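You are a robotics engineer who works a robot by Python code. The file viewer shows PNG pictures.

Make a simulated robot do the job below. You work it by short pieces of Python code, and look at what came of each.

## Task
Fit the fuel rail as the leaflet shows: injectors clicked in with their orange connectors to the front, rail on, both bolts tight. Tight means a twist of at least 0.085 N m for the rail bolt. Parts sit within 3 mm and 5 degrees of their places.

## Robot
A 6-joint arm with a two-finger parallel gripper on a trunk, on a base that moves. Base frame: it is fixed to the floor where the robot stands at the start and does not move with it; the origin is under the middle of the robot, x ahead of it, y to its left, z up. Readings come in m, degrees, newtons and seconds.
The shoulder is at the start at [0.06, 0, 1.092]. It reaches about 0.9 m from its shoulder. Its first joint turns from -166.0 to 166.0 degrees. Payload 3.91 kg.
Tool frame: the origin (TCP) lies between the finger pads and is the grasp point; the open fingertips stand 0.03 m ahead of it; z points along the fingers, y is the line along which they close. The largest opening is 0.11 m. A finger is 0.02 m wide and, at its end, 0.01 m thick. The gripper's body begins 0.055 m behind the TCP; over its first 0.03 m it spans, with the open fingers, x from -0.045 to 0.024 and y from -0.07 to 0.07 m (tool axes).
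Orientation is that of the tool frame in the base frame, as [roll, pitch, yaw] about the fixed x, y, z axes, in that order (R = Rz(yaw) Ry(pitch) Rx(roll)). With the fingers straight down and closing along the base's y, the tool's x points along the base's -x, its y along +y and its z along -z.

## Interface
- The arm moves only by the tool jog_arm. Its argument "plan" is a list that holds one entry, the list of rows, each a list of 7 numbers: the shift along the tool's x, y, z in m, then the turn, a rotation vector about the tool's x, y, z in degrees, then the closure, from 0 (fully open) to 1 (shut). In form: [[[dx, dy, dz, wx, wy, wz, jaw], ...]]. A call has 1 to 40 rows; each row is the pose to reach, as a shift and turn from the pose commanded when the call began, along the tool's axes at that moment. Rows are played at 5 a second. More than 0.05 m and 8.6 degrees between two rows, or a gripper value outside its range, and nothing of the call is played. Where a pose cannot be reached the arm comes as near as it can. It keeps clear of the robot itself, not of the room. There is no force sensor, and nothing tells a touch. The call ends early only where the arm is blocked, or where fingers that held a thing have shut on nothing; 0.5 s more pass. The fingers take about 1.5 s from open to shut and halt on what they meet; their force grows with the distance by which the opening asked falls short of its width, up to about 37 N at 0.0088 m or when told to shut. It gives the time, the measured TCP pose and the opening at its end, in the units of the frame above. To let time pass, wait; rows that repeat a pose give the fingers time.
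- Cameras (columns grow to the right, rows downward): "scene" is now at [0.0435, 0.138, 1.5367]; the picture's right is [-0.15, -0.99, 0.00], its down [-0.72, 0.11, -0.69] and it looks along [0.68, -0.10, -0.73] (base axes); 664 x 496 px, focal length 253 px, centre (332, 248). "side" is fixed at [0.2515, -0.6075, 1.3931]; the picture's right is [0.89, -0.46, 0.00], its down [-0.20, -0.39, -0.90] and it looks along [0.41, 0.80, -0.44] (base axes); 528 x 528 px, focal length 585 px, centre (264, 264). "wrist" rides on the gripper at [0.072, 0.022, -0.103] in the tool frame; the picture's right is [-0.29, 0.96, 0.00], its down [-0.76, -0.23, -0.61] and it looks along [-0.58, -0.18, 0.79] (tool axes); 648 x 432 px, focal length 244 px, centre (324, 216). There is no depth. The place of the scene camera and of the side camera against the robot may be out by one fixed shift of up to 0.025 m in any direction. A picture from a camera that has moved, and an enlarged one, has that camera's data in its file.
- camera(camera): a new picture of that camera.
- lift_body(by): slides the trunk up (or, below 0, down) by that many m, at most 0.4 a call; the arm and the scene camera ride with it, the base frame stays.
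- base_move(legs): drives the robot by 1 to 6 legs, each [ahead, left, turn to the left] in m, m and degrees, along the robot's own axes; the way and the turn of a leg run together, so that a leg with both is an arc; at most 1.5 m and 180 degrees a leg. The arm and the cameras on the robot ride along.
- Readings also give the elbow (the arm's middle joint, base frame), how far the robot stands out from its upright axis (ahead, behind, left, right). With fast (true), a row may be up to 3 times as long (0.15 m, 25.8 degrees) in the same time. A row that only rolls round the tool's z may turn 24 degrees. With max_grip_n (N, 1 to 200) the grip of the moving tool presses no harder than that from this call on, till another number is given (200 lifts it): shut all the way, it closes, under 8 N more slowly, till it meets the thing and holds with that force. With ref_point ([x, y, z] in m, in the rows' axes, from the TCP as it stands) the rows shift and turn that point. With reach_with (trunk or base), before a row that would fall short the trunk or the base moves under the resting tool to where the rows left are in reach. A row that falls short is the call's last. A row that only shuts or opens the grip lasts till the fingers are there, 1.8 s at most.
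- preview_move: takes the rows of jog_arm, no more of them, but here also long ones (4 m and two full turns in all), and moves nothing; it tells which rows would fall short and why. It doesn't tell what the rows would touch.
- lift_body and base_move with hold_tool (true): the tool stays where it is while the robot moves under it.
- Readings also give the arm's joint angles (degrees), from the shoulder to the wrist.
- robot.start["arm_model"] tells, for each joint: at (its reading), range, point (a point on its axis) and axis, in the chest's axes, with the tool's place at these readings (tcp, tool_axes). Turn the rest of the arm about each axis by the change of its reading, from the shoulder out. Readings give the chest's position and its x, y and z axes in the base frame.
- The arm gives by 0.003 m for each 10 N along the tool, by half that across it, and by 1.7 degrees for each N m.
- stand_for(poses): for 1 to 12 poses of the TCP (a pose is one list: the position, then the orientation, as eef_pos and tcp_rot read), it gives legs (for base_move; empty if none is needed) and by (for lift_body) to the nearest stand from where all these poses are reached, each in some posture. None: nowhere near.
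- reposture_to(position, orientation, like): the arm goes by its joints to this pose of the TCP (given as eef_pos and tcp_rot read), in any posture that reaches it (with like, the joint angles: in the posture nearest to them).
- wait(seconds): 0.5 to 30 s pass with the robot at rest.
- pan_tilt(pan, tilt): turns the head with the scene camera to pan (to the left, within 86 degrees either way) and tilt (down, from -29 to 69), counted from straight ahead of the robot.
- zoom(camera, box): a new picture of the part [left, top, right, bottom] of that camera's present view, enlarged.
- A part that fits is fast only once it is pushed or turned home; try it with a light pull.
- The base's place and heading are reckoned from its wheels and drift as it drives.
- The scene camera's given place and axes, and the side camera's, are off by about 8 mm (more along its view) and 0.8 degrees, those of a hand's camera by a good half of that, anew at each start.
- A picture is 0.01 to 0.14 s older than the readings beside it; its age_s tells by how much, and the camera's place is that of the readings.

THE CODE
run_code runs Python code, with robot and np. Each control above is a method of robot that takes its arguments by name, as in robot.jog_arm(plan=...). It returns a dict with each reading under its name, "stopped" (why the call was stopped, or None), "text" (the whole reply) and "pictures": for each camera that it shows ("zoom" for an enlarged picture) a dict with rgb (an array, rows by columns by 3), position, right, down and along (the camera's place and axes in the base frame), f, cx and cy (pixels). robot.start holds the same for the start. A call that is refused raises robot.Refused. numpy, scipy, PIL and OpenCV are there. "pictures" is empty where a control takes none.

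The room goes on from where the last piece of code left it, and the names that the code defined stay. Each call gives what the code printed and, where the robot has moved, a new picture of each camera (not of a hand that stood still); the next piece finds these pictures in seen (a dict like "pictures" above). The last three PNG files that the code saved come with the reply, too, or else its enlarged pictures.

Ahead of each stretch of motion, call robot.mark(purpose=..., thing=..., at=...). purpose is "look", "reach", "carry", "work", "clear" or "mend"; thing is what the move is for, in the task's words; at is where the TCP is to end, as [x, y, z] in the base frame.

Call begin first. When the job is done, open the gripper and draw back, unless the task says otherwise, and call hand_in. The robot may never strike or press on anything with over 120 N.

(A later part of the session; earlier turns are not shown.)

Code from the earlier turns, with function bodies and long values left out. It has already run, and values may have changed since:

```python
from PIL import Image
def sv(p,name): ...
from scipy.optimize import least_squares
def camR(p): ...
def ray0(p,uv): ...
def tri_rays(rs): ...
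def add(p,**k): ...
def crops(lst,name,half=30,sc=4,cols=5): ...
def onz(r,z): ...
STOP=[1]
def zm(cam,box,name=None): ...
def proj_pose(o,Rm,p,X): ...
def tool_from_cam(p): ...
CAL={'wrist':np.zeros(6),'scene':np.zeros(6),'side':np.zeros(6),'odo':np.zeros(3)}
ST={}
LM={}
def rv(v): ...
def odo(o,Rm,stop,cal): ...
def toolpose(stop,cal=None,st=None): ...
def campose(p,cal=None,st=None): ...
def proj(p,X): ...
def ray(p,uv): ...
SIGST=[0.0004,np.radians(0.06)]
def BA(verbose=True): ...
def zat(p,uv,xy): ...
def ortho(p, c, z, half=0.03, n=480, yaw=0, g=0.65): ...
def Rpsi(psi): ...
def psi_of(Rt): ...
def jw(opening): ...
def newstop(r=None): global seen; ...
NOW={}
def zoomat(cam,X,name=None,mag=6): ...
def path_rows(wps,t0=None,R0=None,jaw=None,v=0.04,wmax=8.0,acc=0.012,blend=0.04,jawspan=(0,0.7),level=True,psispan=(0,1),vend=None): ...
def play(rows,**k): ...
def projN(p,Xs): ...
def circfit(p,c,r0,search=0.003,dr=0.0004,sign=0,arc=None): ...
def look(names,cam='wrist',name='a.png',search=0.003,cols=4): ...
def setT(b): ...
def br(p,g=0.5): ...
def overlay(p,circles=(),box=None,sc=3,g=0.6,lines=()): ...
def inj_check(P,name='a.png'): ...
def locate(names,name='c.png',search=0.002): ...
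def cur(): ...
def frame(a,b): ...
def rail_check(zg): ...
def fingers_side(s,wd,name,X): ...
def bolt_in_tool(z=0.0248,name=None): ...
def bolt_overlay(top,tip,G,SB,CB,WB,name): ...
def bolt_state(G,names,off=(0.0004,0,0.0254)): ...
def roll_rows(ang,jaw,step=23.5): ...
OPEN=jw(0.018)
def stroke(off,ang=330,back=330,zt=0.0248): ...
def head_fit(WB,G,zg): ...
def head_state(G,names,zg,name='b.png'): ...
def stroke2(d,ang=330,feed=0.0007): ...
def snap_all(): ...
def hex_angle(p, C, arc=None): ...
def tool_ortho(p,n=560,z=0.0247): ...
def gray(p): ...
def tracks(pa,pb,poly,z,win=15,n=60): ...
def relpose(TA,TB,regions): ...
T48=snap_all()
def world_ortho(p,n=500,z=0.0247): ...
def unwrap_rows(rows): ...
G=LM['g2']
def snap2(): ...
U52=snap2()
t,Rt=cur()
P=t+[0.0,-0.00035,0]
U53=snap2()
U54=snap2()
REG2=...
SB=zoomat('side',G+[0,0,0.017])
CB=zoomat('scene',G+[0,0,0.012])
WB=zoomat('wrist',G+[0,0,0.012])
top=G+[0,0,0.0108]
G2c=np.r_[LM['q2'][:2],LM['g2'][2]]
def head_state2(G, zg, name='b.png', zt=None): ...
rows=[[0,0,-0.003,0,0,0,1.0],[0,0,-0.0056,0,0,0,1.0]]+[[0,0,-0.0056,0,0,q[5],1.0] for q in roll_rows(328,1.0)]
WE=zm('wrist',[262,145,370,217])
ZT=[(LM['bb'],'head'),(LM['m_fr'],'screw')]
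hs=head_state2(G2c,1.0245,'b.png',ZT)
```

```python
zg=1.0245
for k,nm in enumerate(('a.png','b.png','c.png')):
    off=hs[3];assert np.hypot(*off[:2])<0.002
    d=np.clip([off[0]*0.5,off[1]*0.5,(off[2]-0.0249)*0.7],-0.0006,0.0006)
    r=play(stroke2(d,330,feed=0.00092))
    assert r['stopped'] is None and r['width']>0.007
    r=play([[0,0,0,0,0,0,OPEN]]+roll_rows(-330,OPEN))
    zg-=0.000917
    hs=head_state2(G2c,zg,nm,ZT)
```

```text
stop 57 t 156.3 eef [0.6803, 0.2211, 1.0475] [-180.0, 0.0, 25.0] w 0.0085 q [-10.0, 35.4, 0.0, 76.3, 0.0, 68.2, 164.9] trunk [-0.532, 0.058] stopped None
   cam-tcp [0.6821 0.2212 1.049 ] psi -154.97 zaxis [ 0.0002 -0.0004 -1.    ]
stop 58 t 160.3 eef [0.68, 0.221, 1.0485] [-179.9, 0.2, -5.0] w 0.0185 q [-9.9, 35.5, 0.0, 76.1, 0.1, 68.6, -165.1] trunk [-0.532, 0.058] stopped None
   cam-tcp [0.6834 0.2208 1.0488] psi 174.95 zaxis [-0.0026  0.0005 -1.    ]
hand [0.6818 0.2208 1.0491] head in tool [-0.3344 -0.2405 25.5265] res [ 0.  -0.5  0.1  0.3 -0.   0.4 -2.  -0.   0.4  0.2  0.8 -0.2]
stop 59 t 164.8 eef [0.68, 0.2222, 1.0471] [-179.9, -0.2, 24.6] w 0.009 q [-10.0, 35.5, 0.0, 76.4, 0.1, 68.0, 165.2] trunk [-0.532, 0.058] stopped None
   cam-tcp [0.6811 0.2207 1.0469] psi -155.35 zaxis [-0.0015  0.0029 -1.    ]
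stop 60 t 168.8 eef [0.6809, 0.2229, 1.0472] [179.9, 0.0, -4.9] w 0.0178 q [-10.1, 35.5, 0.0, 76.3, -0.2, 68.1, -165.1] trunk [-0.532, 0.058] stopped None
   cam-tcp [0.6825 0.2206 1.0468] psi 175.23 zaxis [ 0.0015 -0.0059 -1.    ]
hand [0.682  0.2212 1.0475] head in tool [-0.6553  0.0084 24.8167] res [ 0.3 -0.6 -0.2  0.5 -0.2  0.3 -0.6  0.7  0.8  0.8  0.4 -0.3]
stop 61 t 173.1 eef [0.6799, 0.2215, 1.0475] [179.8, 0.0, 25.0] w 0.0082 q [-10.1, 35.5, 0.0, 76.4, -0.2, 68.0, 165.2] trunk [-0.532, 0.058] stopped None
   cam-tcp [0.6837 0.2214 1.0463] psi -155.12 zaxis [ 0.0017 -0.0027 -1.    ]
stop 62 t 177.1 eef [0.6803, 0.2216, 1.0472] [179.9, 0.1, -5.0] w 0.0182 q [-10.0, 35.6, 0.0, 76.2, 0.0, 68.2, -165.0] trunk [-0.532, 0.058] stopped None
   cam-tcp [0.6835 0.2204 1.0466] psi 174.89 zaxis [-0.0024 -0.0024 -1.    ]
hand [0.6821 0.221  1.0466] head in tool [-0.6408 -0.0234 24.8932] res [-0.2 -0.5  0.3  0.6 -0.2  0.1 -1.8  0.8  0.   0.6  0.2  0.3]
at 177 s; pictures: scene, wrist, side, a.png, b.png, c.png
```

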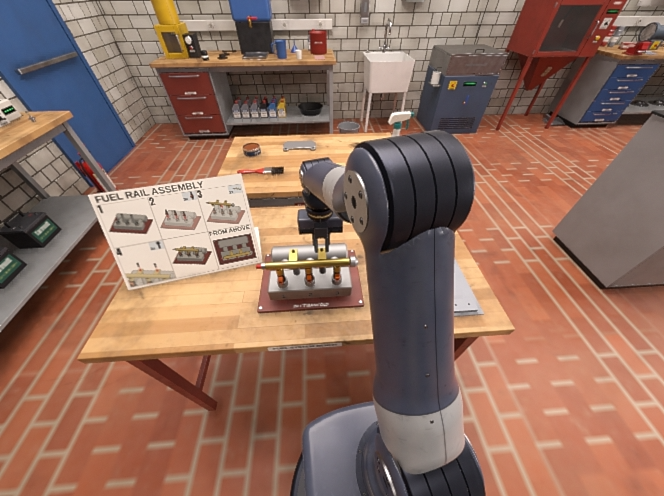

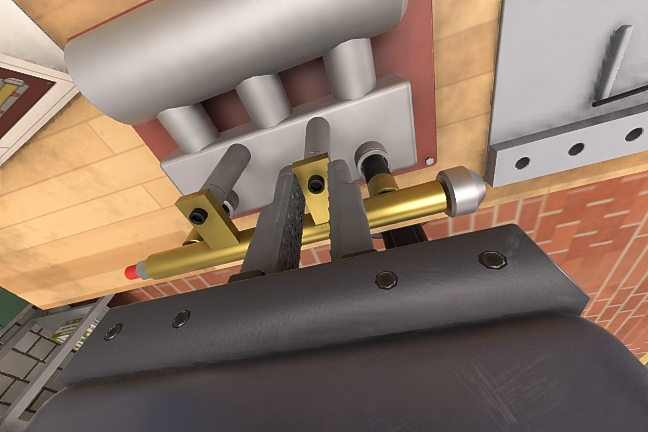

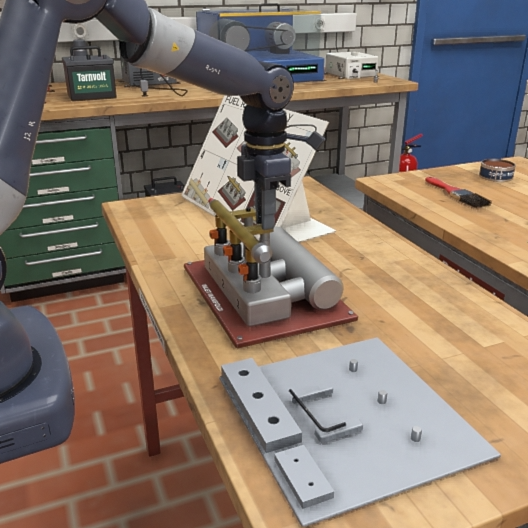

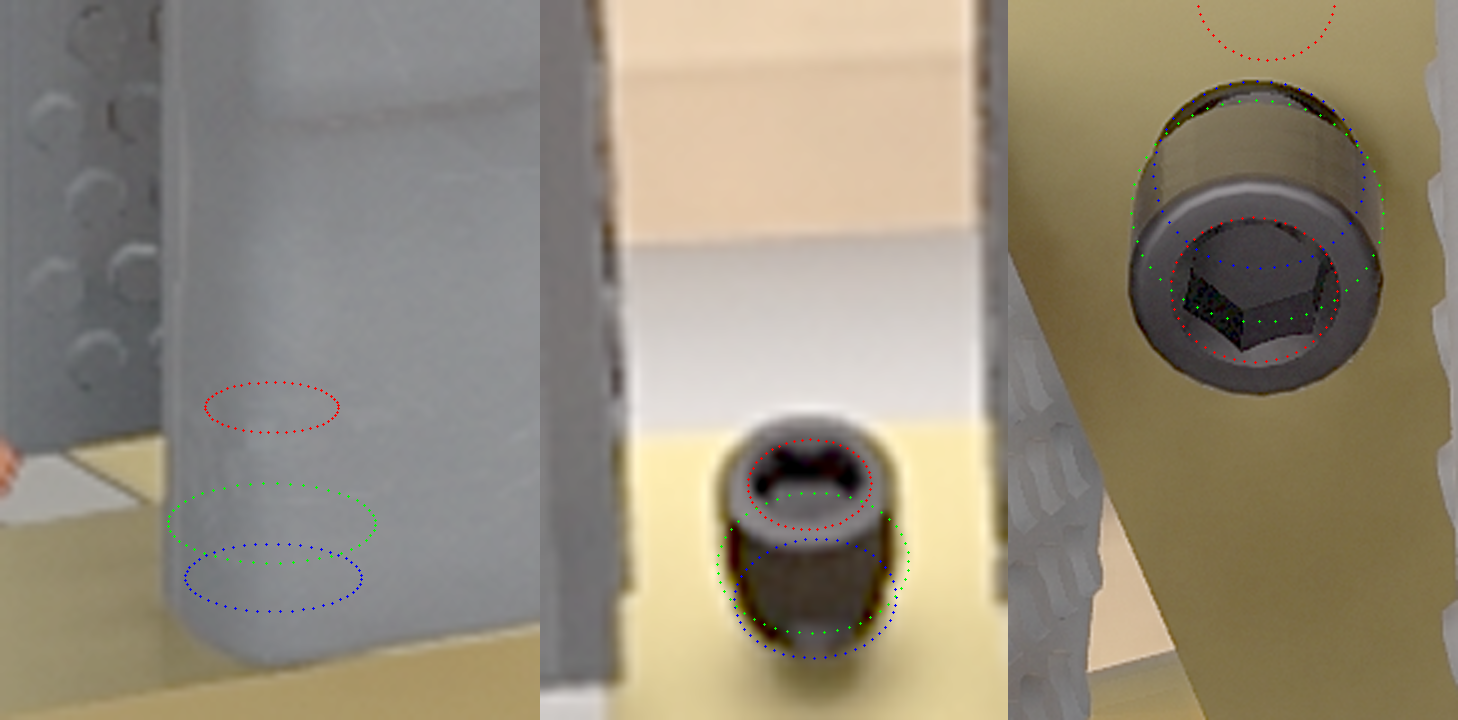

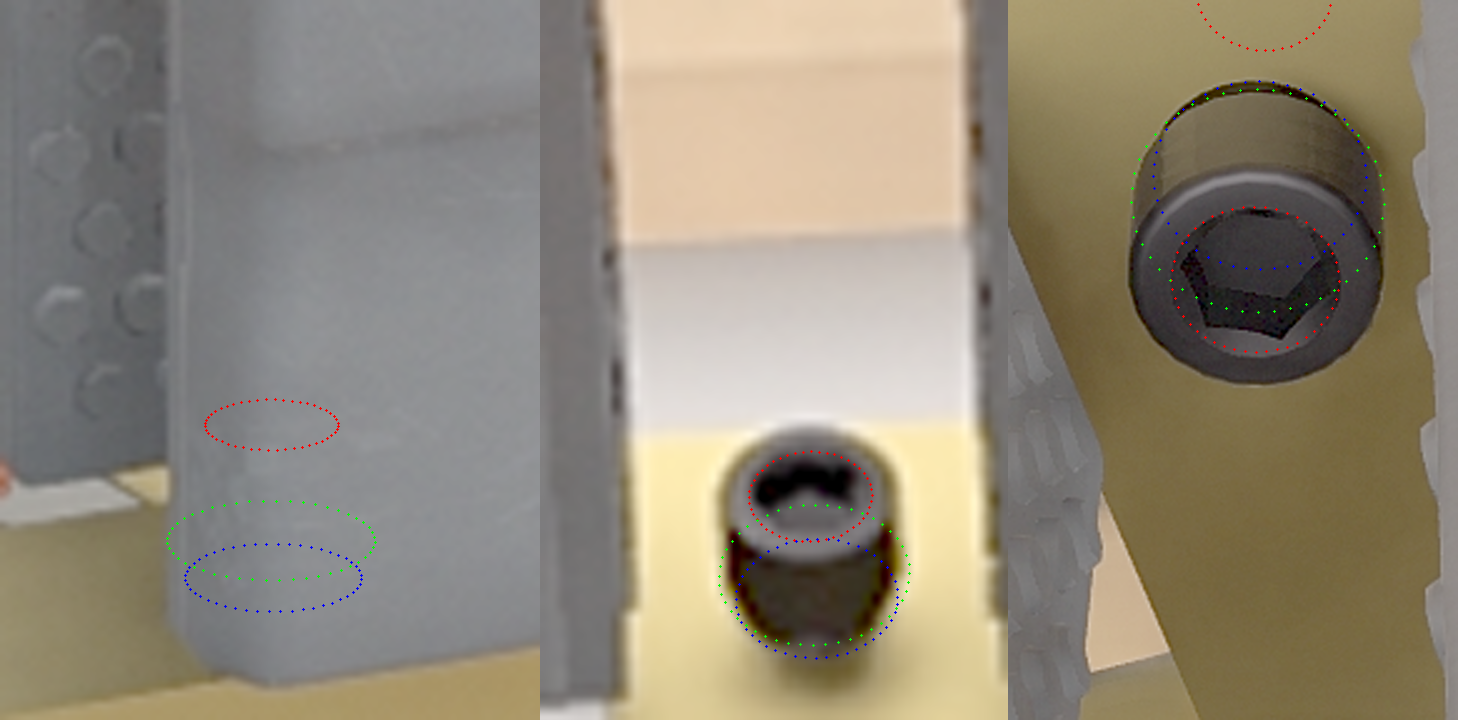

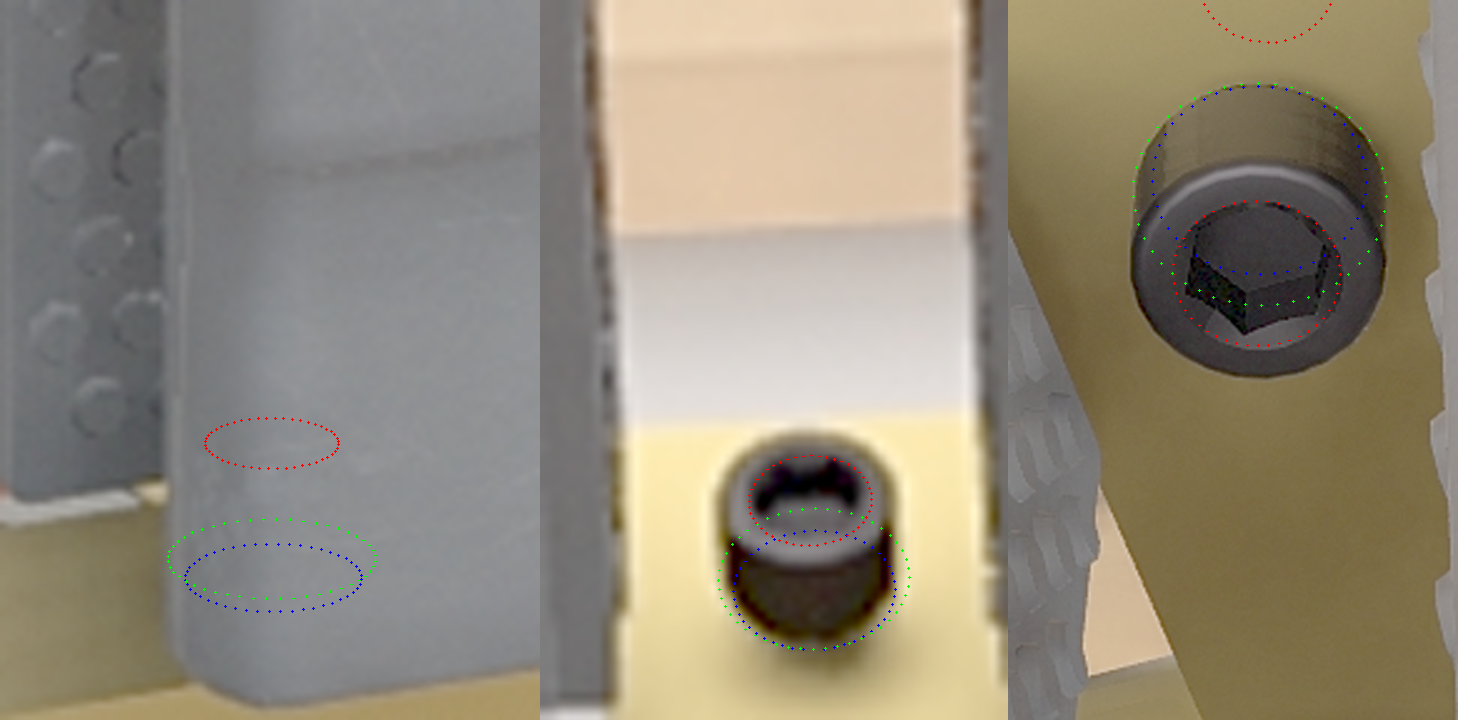

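```python
off=hs[3];WB62=hs[2]
d=np.clip([off[0]*0.5,off[1]*0.5,(off[2]-0.0249)*0.7],-0.0006,0.0006)
r=play(stroke2(d,330,feed=0.0008))
def snap3():
    return {'full':NOW['wrist'],'a':zm('wrist',[150,100,258,172]),'b':zm('wrist',[500,140,608,212]),'c':zm('wrist',[262,145,370,217])}
V63=snap3();sv(V63['full'],'c.png')
r=play([[0,0,0,0,0,0,OPEN]]+roll_rows(-215,OPEN))
hs=head_state2(G2c,1.0209,'b.png',[(LM['bb'],'head')]);WB64=hs[2]
Image.fromarray(np.hstack([tool_ortho(WB62,500),tool_ortho(V63['c'],500),tool_ortho(WB64,500)])).save('a.png')
```

```text
stop 63 t 181.6 eef [0.6798, 0.2221, 1.046] [179.9, 0.3, 25.1] w 0.0087 q [-10.0, 35.7, 0.0, 76.3, -0.1, 68.1, 165.0] trunk [-0.532, 0.058] stopped None
   cam-tcp [0.6818 0.2216 1.0454] psi -154.97 zaxis [-0.0044 -0.0035 -1.    ]
stop 64 t 184.8 eef [0.6797, 0.2221, 1.0461] [-180.0, 0.0, -120.1] w 0.0174 q [-10.0, 35.6, 0.0, 76.5, 0.0, 67.8, -49.9] trunk [-0.532, 0.058] stopped None
   cam-tcp [0.6814 0.2208 1.0452] psi 59.78 zaxis [ 0.0004 -0.0004 -1.    ]
hand [0.6795 0.2197 1.049 ] head in tool [-2.2811 -0.8315 28.1034] res [-1.3 -0.4  1.4  0.3 -2.3 -1.3  4.8  0.3  0.1  0.8]
at 185 s; pictures: scene, wrist, side, c.png, b.png, a.png
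```

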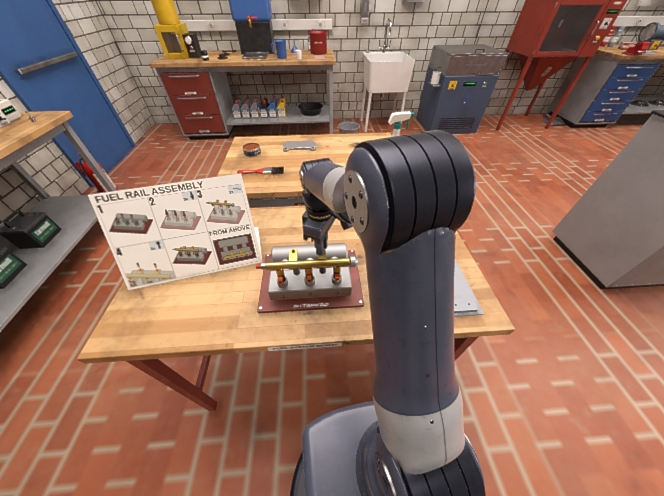

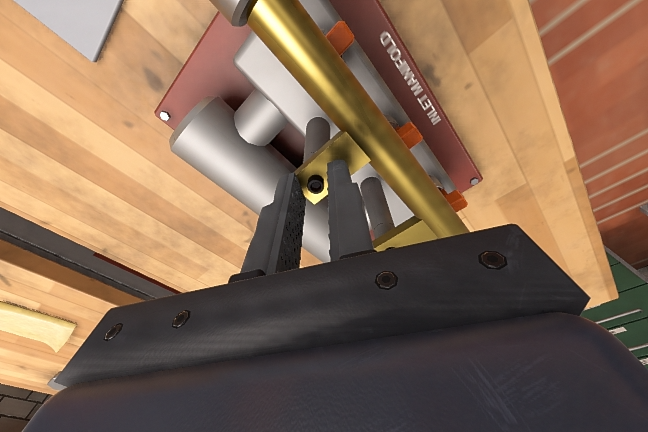

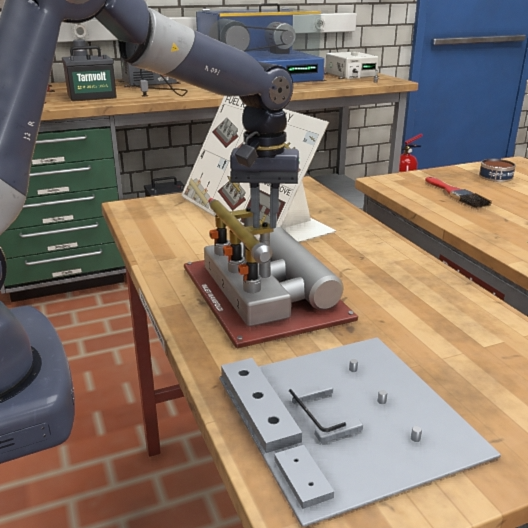

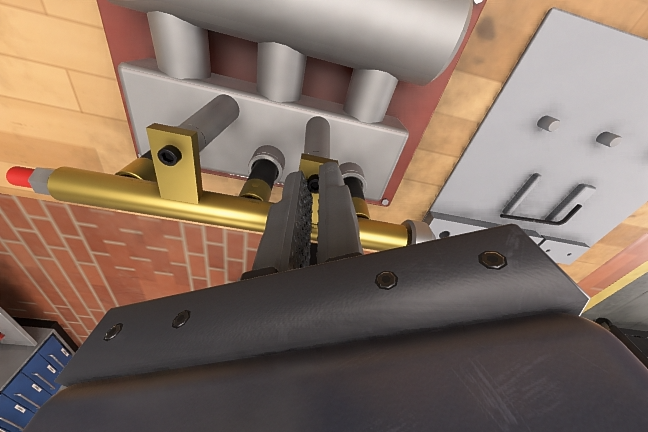

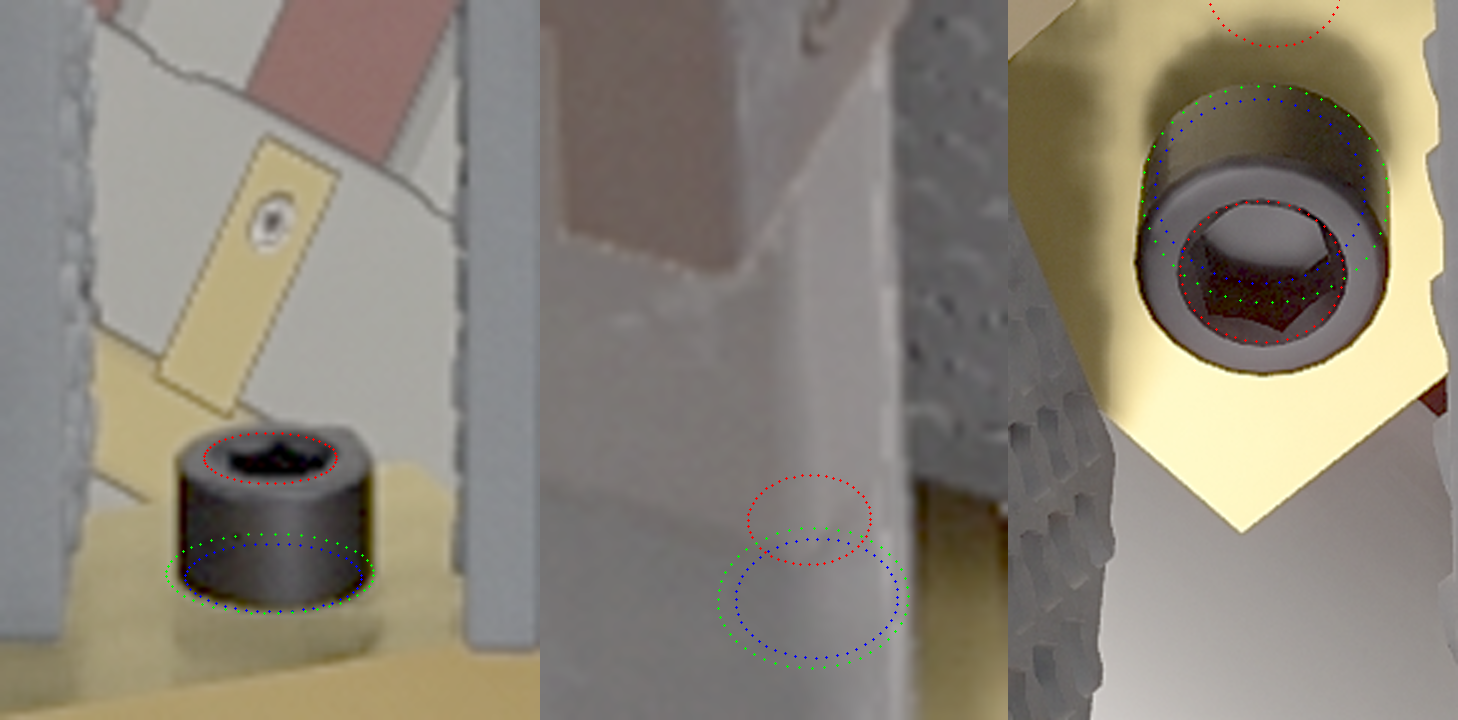

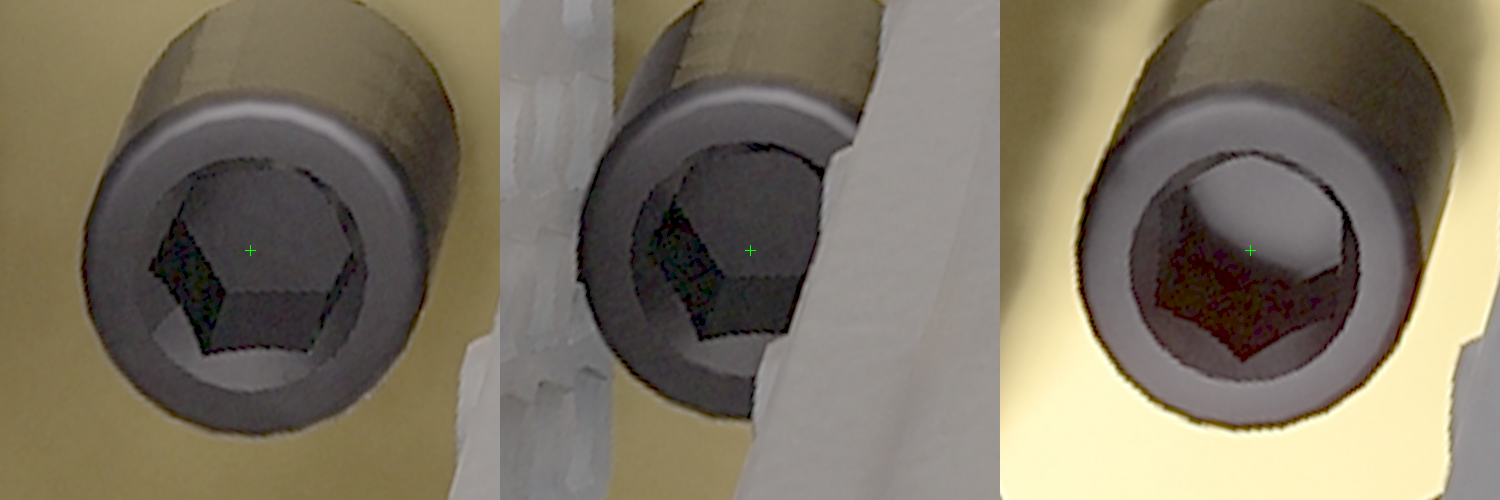

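```python
ST.pop(64,None)
r=play(stroke2([-0.0002,0,0.0],215,feed=0.0002))
V65=snap3()
REG3=[('full',[(8,205),(250,238),(240,265),(90,310),(8,300)],0.0),('full',[(520,100),(640,110),(640,200),(585,260),(480,215)],0.874),
      ('full',[(5,160),(140,120),(205,120),(205,215),(5,200)],1.012),('full',[(375,192),(397,192),(397,212),(375,212)],0.876),
      ('a',[(10,130),(320,130),(320,420),(10,420)],1.017),('b',[(10,150),(630,150),(630,420),(10,420)],0.875)]
relpose(V63,V65,REG3)
Image.fromarray(np.hstack([tool_ortho(WB64,560),tool_ortho(V65['c'],560)])).save('a.png')
SB=zoomat('side',G2c+[0,0,0.015]);CB=zoomat('scene',G2c+[0,0,0.01]);top=G2c+[0,0,0.006];bolt_overlay(top,top-[0,0,0.026],G2c,SB,CB,V65['c'],'b.png')
```

```text
stop 65 t 188.1 eef [0.68, 0.2222, 1.0459] [179.9, 0.0, 24.8] w 0.0087 q [-10.0, 35.6, 0.0, 76.5, 0.0, 67.8, 165.2] trunk [-0.532, 0.058] stopped None
   cam-tcp [0.6832 0.2208 1.0453] psi -155.25 zaxis [-0.0008 -0.0007 -1.    ]
106 pts, px 0.061 dt mm [ 0.1742  0.0951 -0.1683] drot deg [ 0.0643 -0.2469 -0.2116] +- 0.001 => N m -0.124
at 188 s; pictures: scene, wrist, side, a.png, b.png
```

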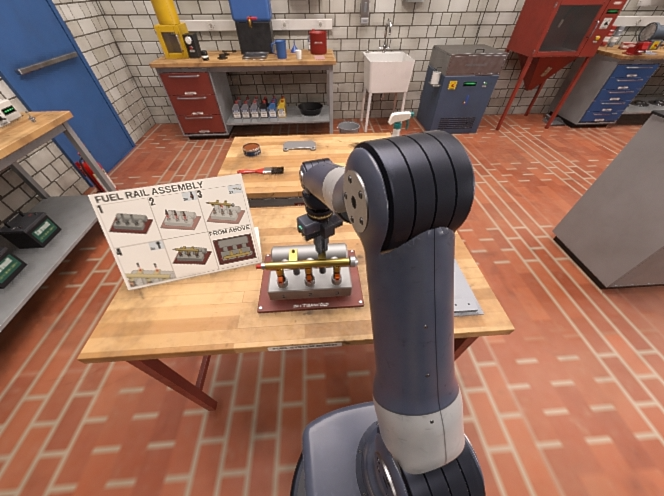

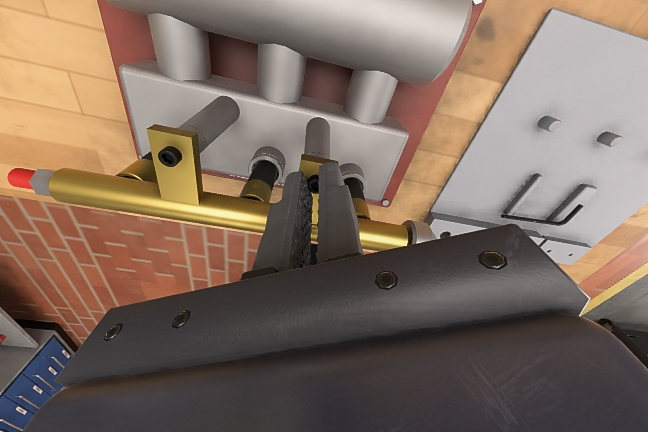

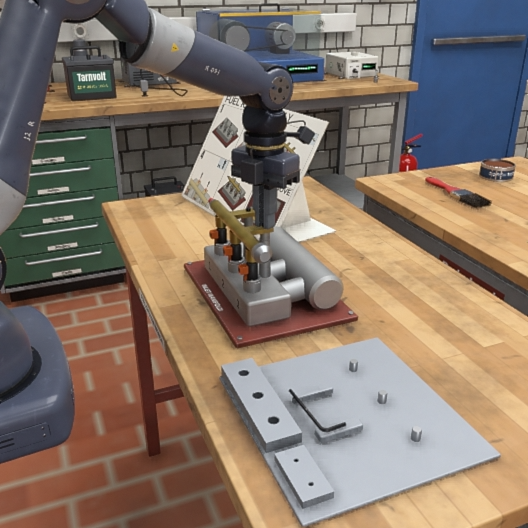

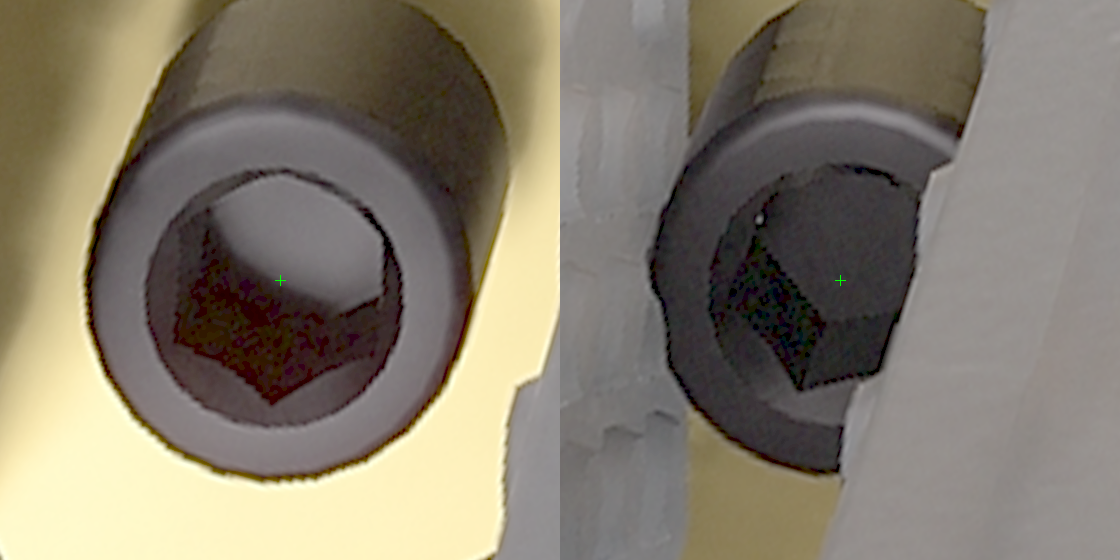

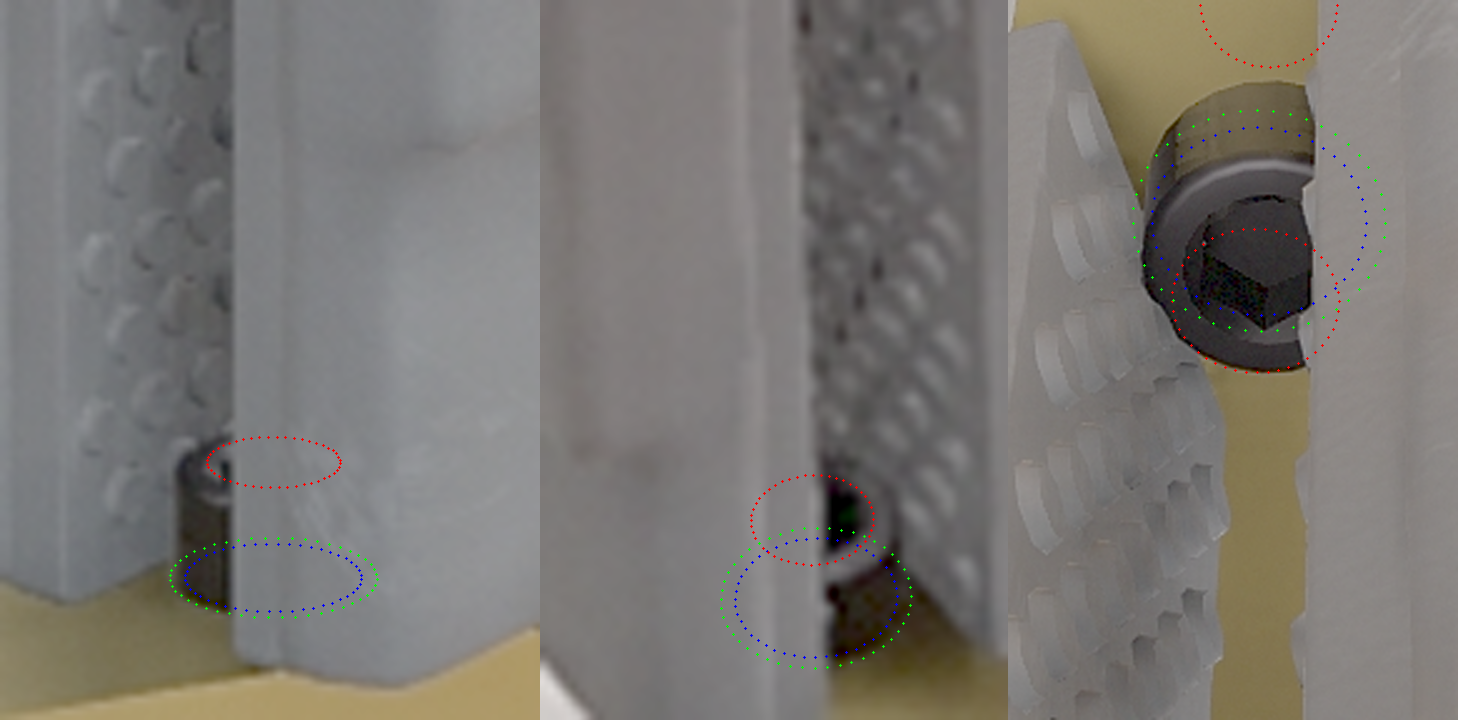

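```python
r=play([[0,0,0,0,0,a,1.0] for a in (0.3,0.6)])
V66=snap3();relpose(V65,V66,REG3)
r=play([[0,0,0,0,0,a,1.0] for a in (0.6,1.2,1.7,1.9)])
V67=snap3();relpose(V65,V67,REG3)
Image.fromarray(np.hstack([tool_ortho(V['c'],500) for V in(V65,V66,V67)])).save('a.png')
```

```text
stop 66 t 188.7 eef [0.68, 0.2222, 1.0459] [179.9, -0.1, 24.3] w 0.0087 q [-10.0, 35.6, 0.0, 76.5, -0.1, 67.8, 165.7] trunk [-0.532, 0.058] stopped None
   cam-tcp [0.6819 0.222  1.0444] psi -155.76 zaxis [ 0.0004 -0.0005 -1.    ]
107 pts, px 0.07 dt mm [-0.      0.0127  0.0551] drot deg [-0.0219 -0.0001 -0.5447] +- 0.002 => N m -0.320
stop 67 t 189.5 eef [0.6799, 0.2222, 1.0459] [179.7, 0.1, 22.8] w 0.0087 q [-10.1, 35.6, 0.0, 76.5, -0.1, 67.8, 167.3] trunk [-0.532, 0.058] stopped None
   cam-tcp [0.6827 0.2213 1.0452] psi -157.24 zaxis [ 0.0018 -0.0012 -1.    ]
106 pts, px 0.173 dt mm [-0.0819 -0.0178  0.0619] drot deg [-0.1031 -0.0404 -1.9786] +- 0.006 => N m -1.164
at 190 s; pictures: scene, wrist, side, a.png
```

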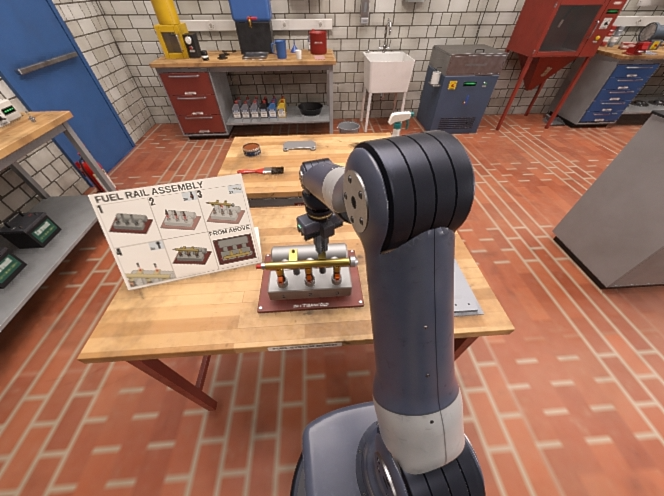

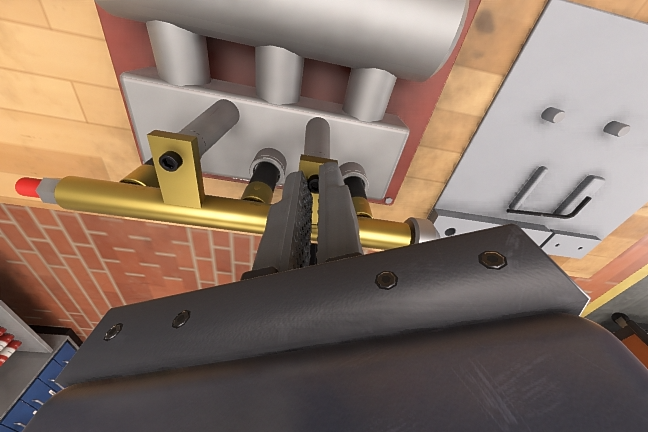

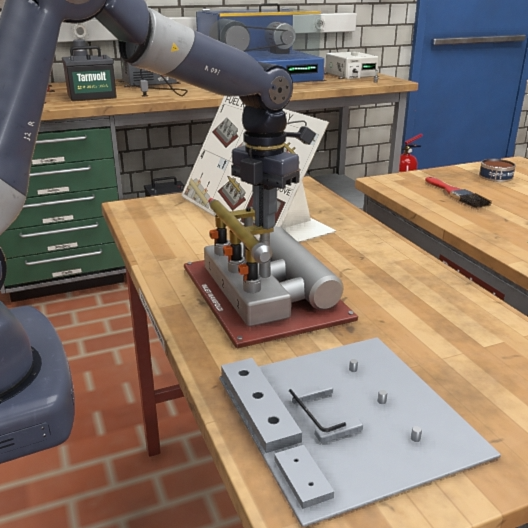

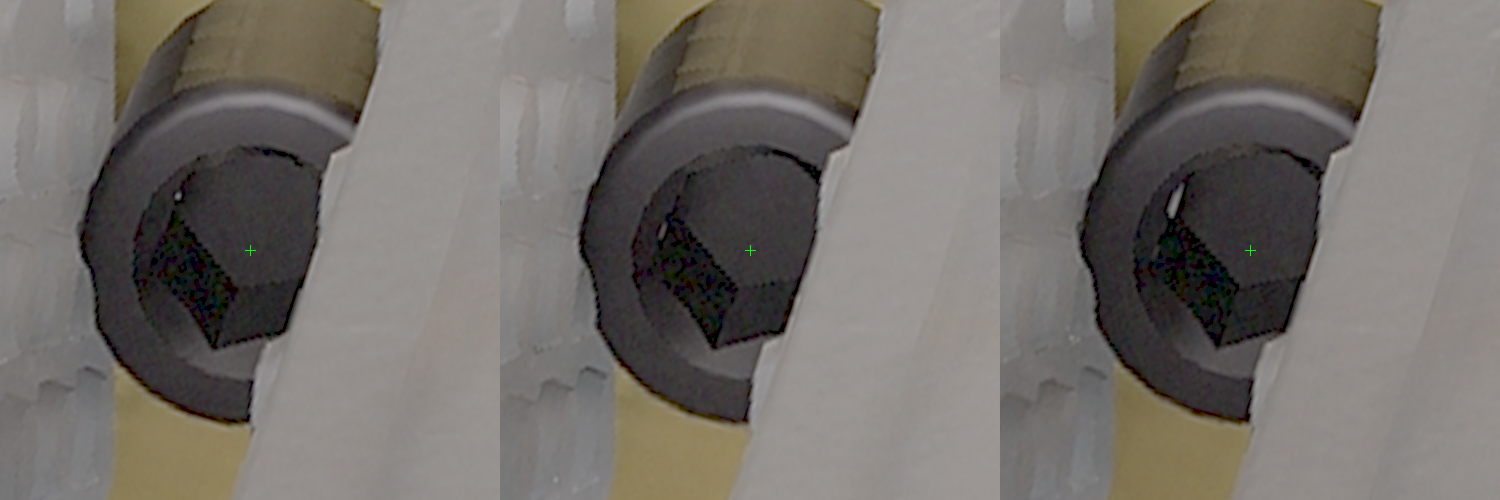

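```python
robot.mark(purpose='clear',thing='rail bolt 2',at=[0.60,0.16,1.17])
r=play([[0,0,0,0,0,0,jw(0.02)]])
V68=snap3();relpose(V67,V68,REG3)
Image.fromarray(np.hstack([world_ortho(V['c'],500) for V in(V65,V67,V68)])).save('a.png')
p=zoomat('wrist',LM['bb']);C=head_fit(p,LM['bb'],1.0206);Image.fromarray(np.hstack([world_ortho(T48['c']),ortho(p,C,C[2],0.007,500,g=0.42)])).save('b.png')
```

```text
stop 68 t 190.1 eef [0.6801, 0.2209, 1.0461] [179.9, 0.0, 22.2] w 0.0195 q [-10.0, 35.6, 0.0, 76.6, -0.2, 67.8, 167.8] trunk [-0.532, 0.058] stopped None
   cam-tcp [0.6826 0.2193 1.0453] psi -157.75 zaxis [-0.0012 -0.0034 -1.    ]
115 pts, px 0.122 dt mm [-0.1058 -0.8114 -0.0116] drot deg [-0.0061  0.0243 -0.656 ] +- 0.003 => N m -0.386
at 190 s; pictures: scene, wrist, side, a.png, b.png
```

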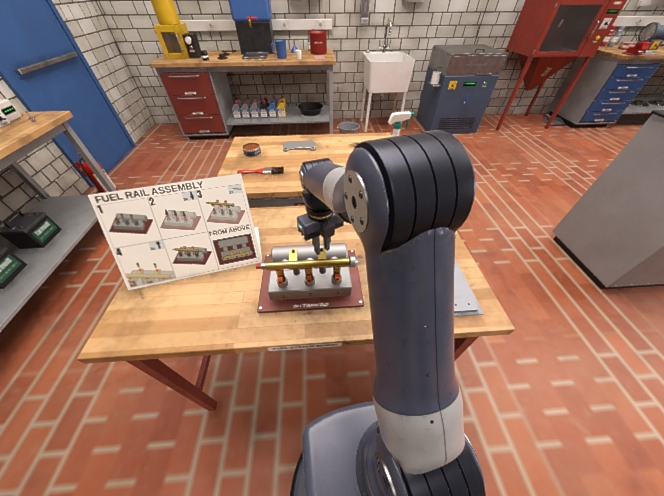

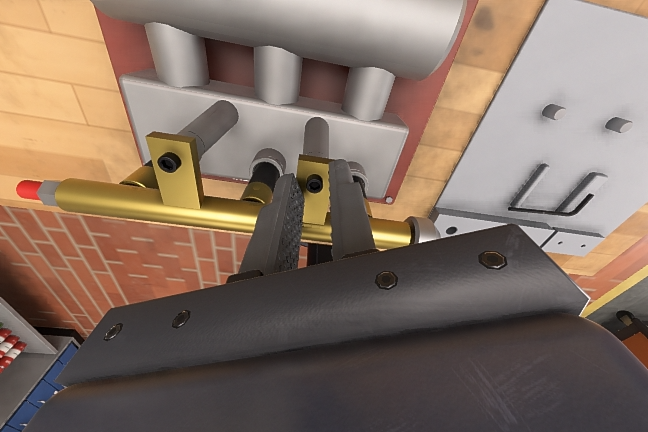

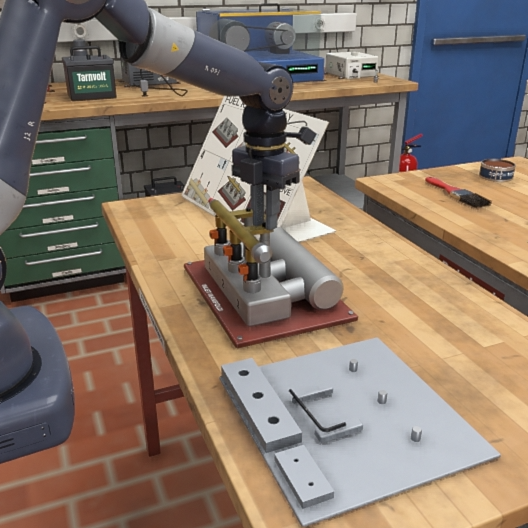

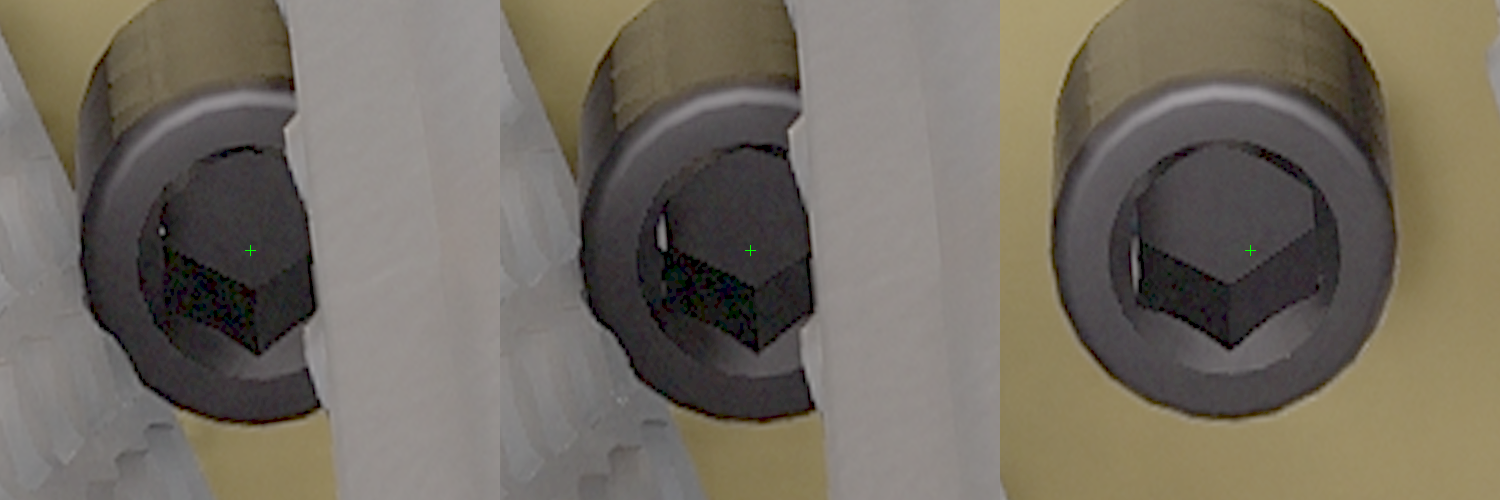

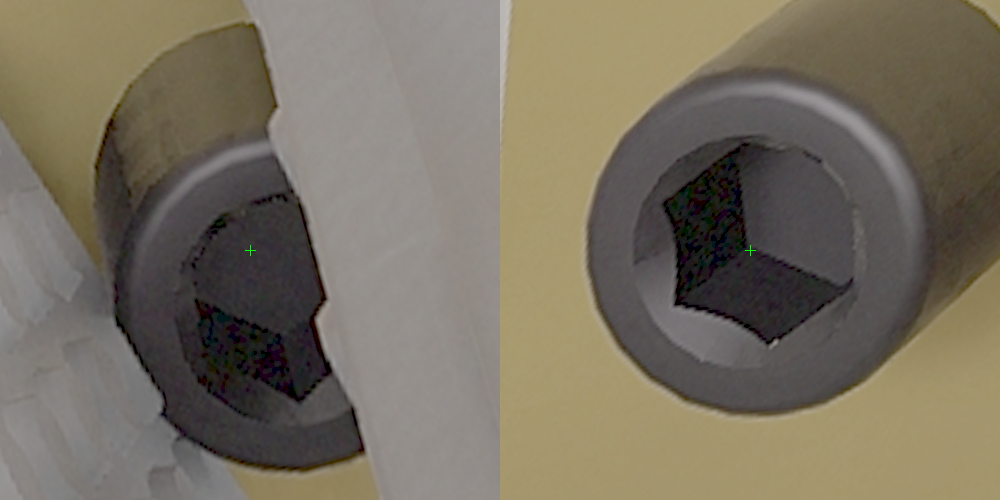

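```python
t,Rt=cur()
robot.mark(purpose='clear',thing='fuel rail',at=[0.56,0.08,1.17])
rows=path_rows([[t[0],t[1],1.07],[t[0],t[1],1.14],[0.56,0.08,1.17]],blend=[0.001,0.05],acc=0.01,jaw=0.0,jawspan=(0.12,0.95))
r=play(rows)
SR=zoomat('side',LM['p2']+[0.012,-0.01,0.04],mag=5);CR=zoomat('scene',LM['p2']+[0.01,0,0.03],'b.png')
cs=[(np.r_[LM[n][:2],1.0205],0.0047) for n in('q1','q2')]
Image.fromarray(overlay(SR,cs,None,2,0.7)).save('a.png')
zm('wrist',[350,60,620,240],'c.png');
```

```text
stop 69 t 193.3 eef [0.5583, 0.0829, 1.1696] [179.8, 0.0, 22.2] w 0.1099 q [8.5, 10.1, 0.0, 88.6, -0.2, 81.1, 149.3] trunk [-0.532, 0.058] stopped None
   cam-tcp [0.5604 0.081  1.1695] psi -157.77 zaxis [ 0.0013 -0.0052 -1.    ]
at 193 s; pictures: scene, wrist, side, b.png, a.png, c.png
```

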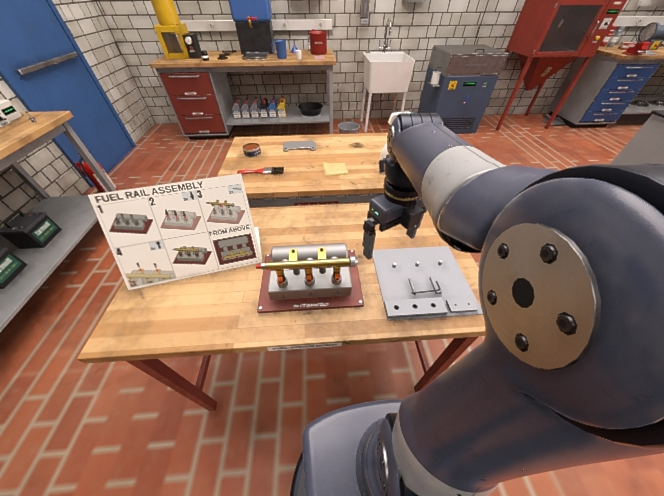

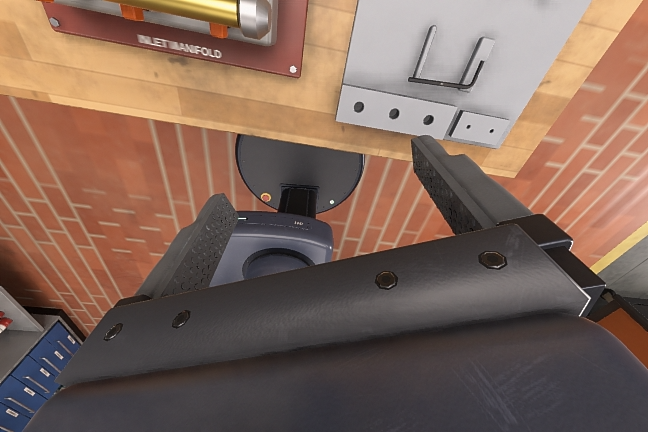

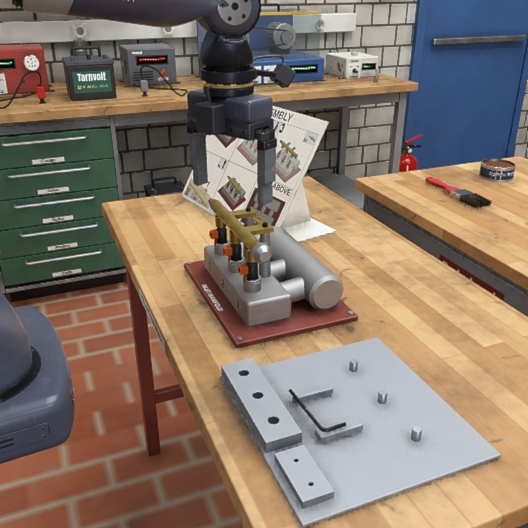

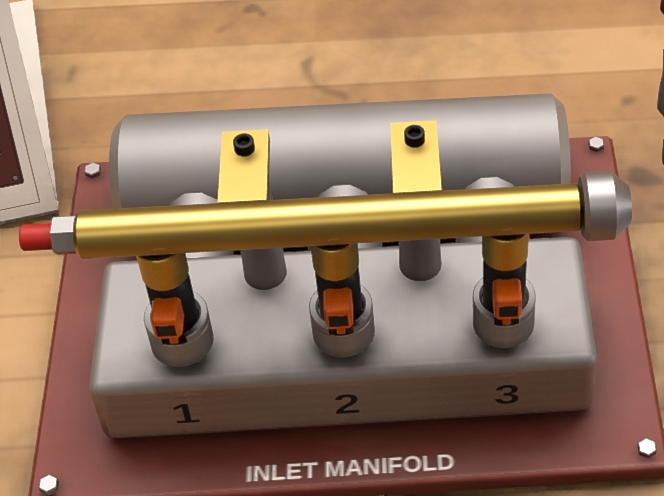

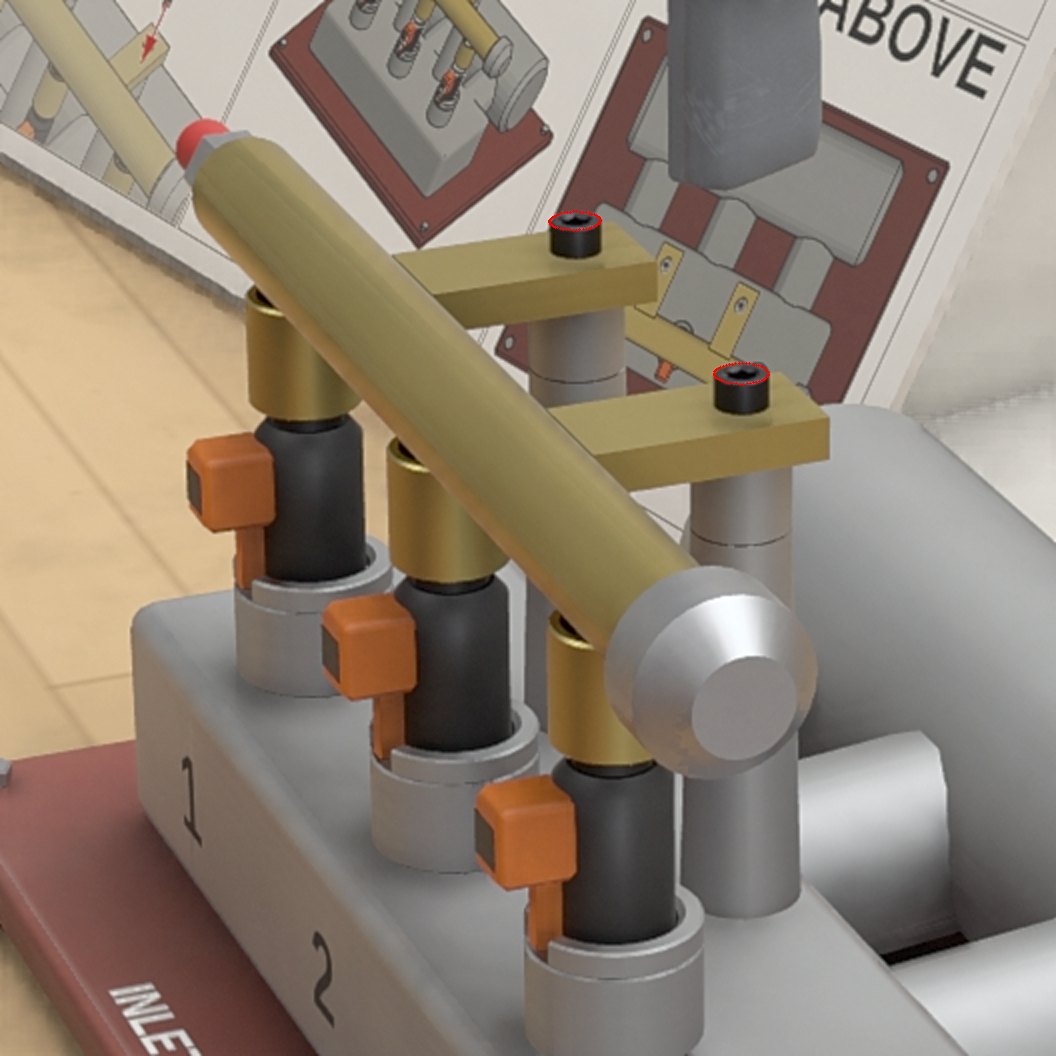

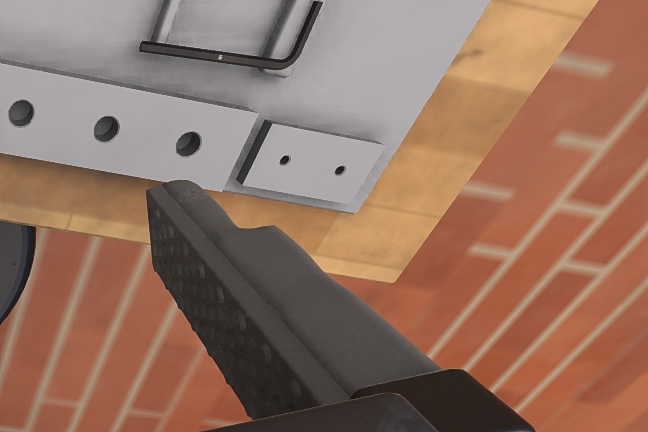

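Request:
hand_in()

```text
Handed in.
```

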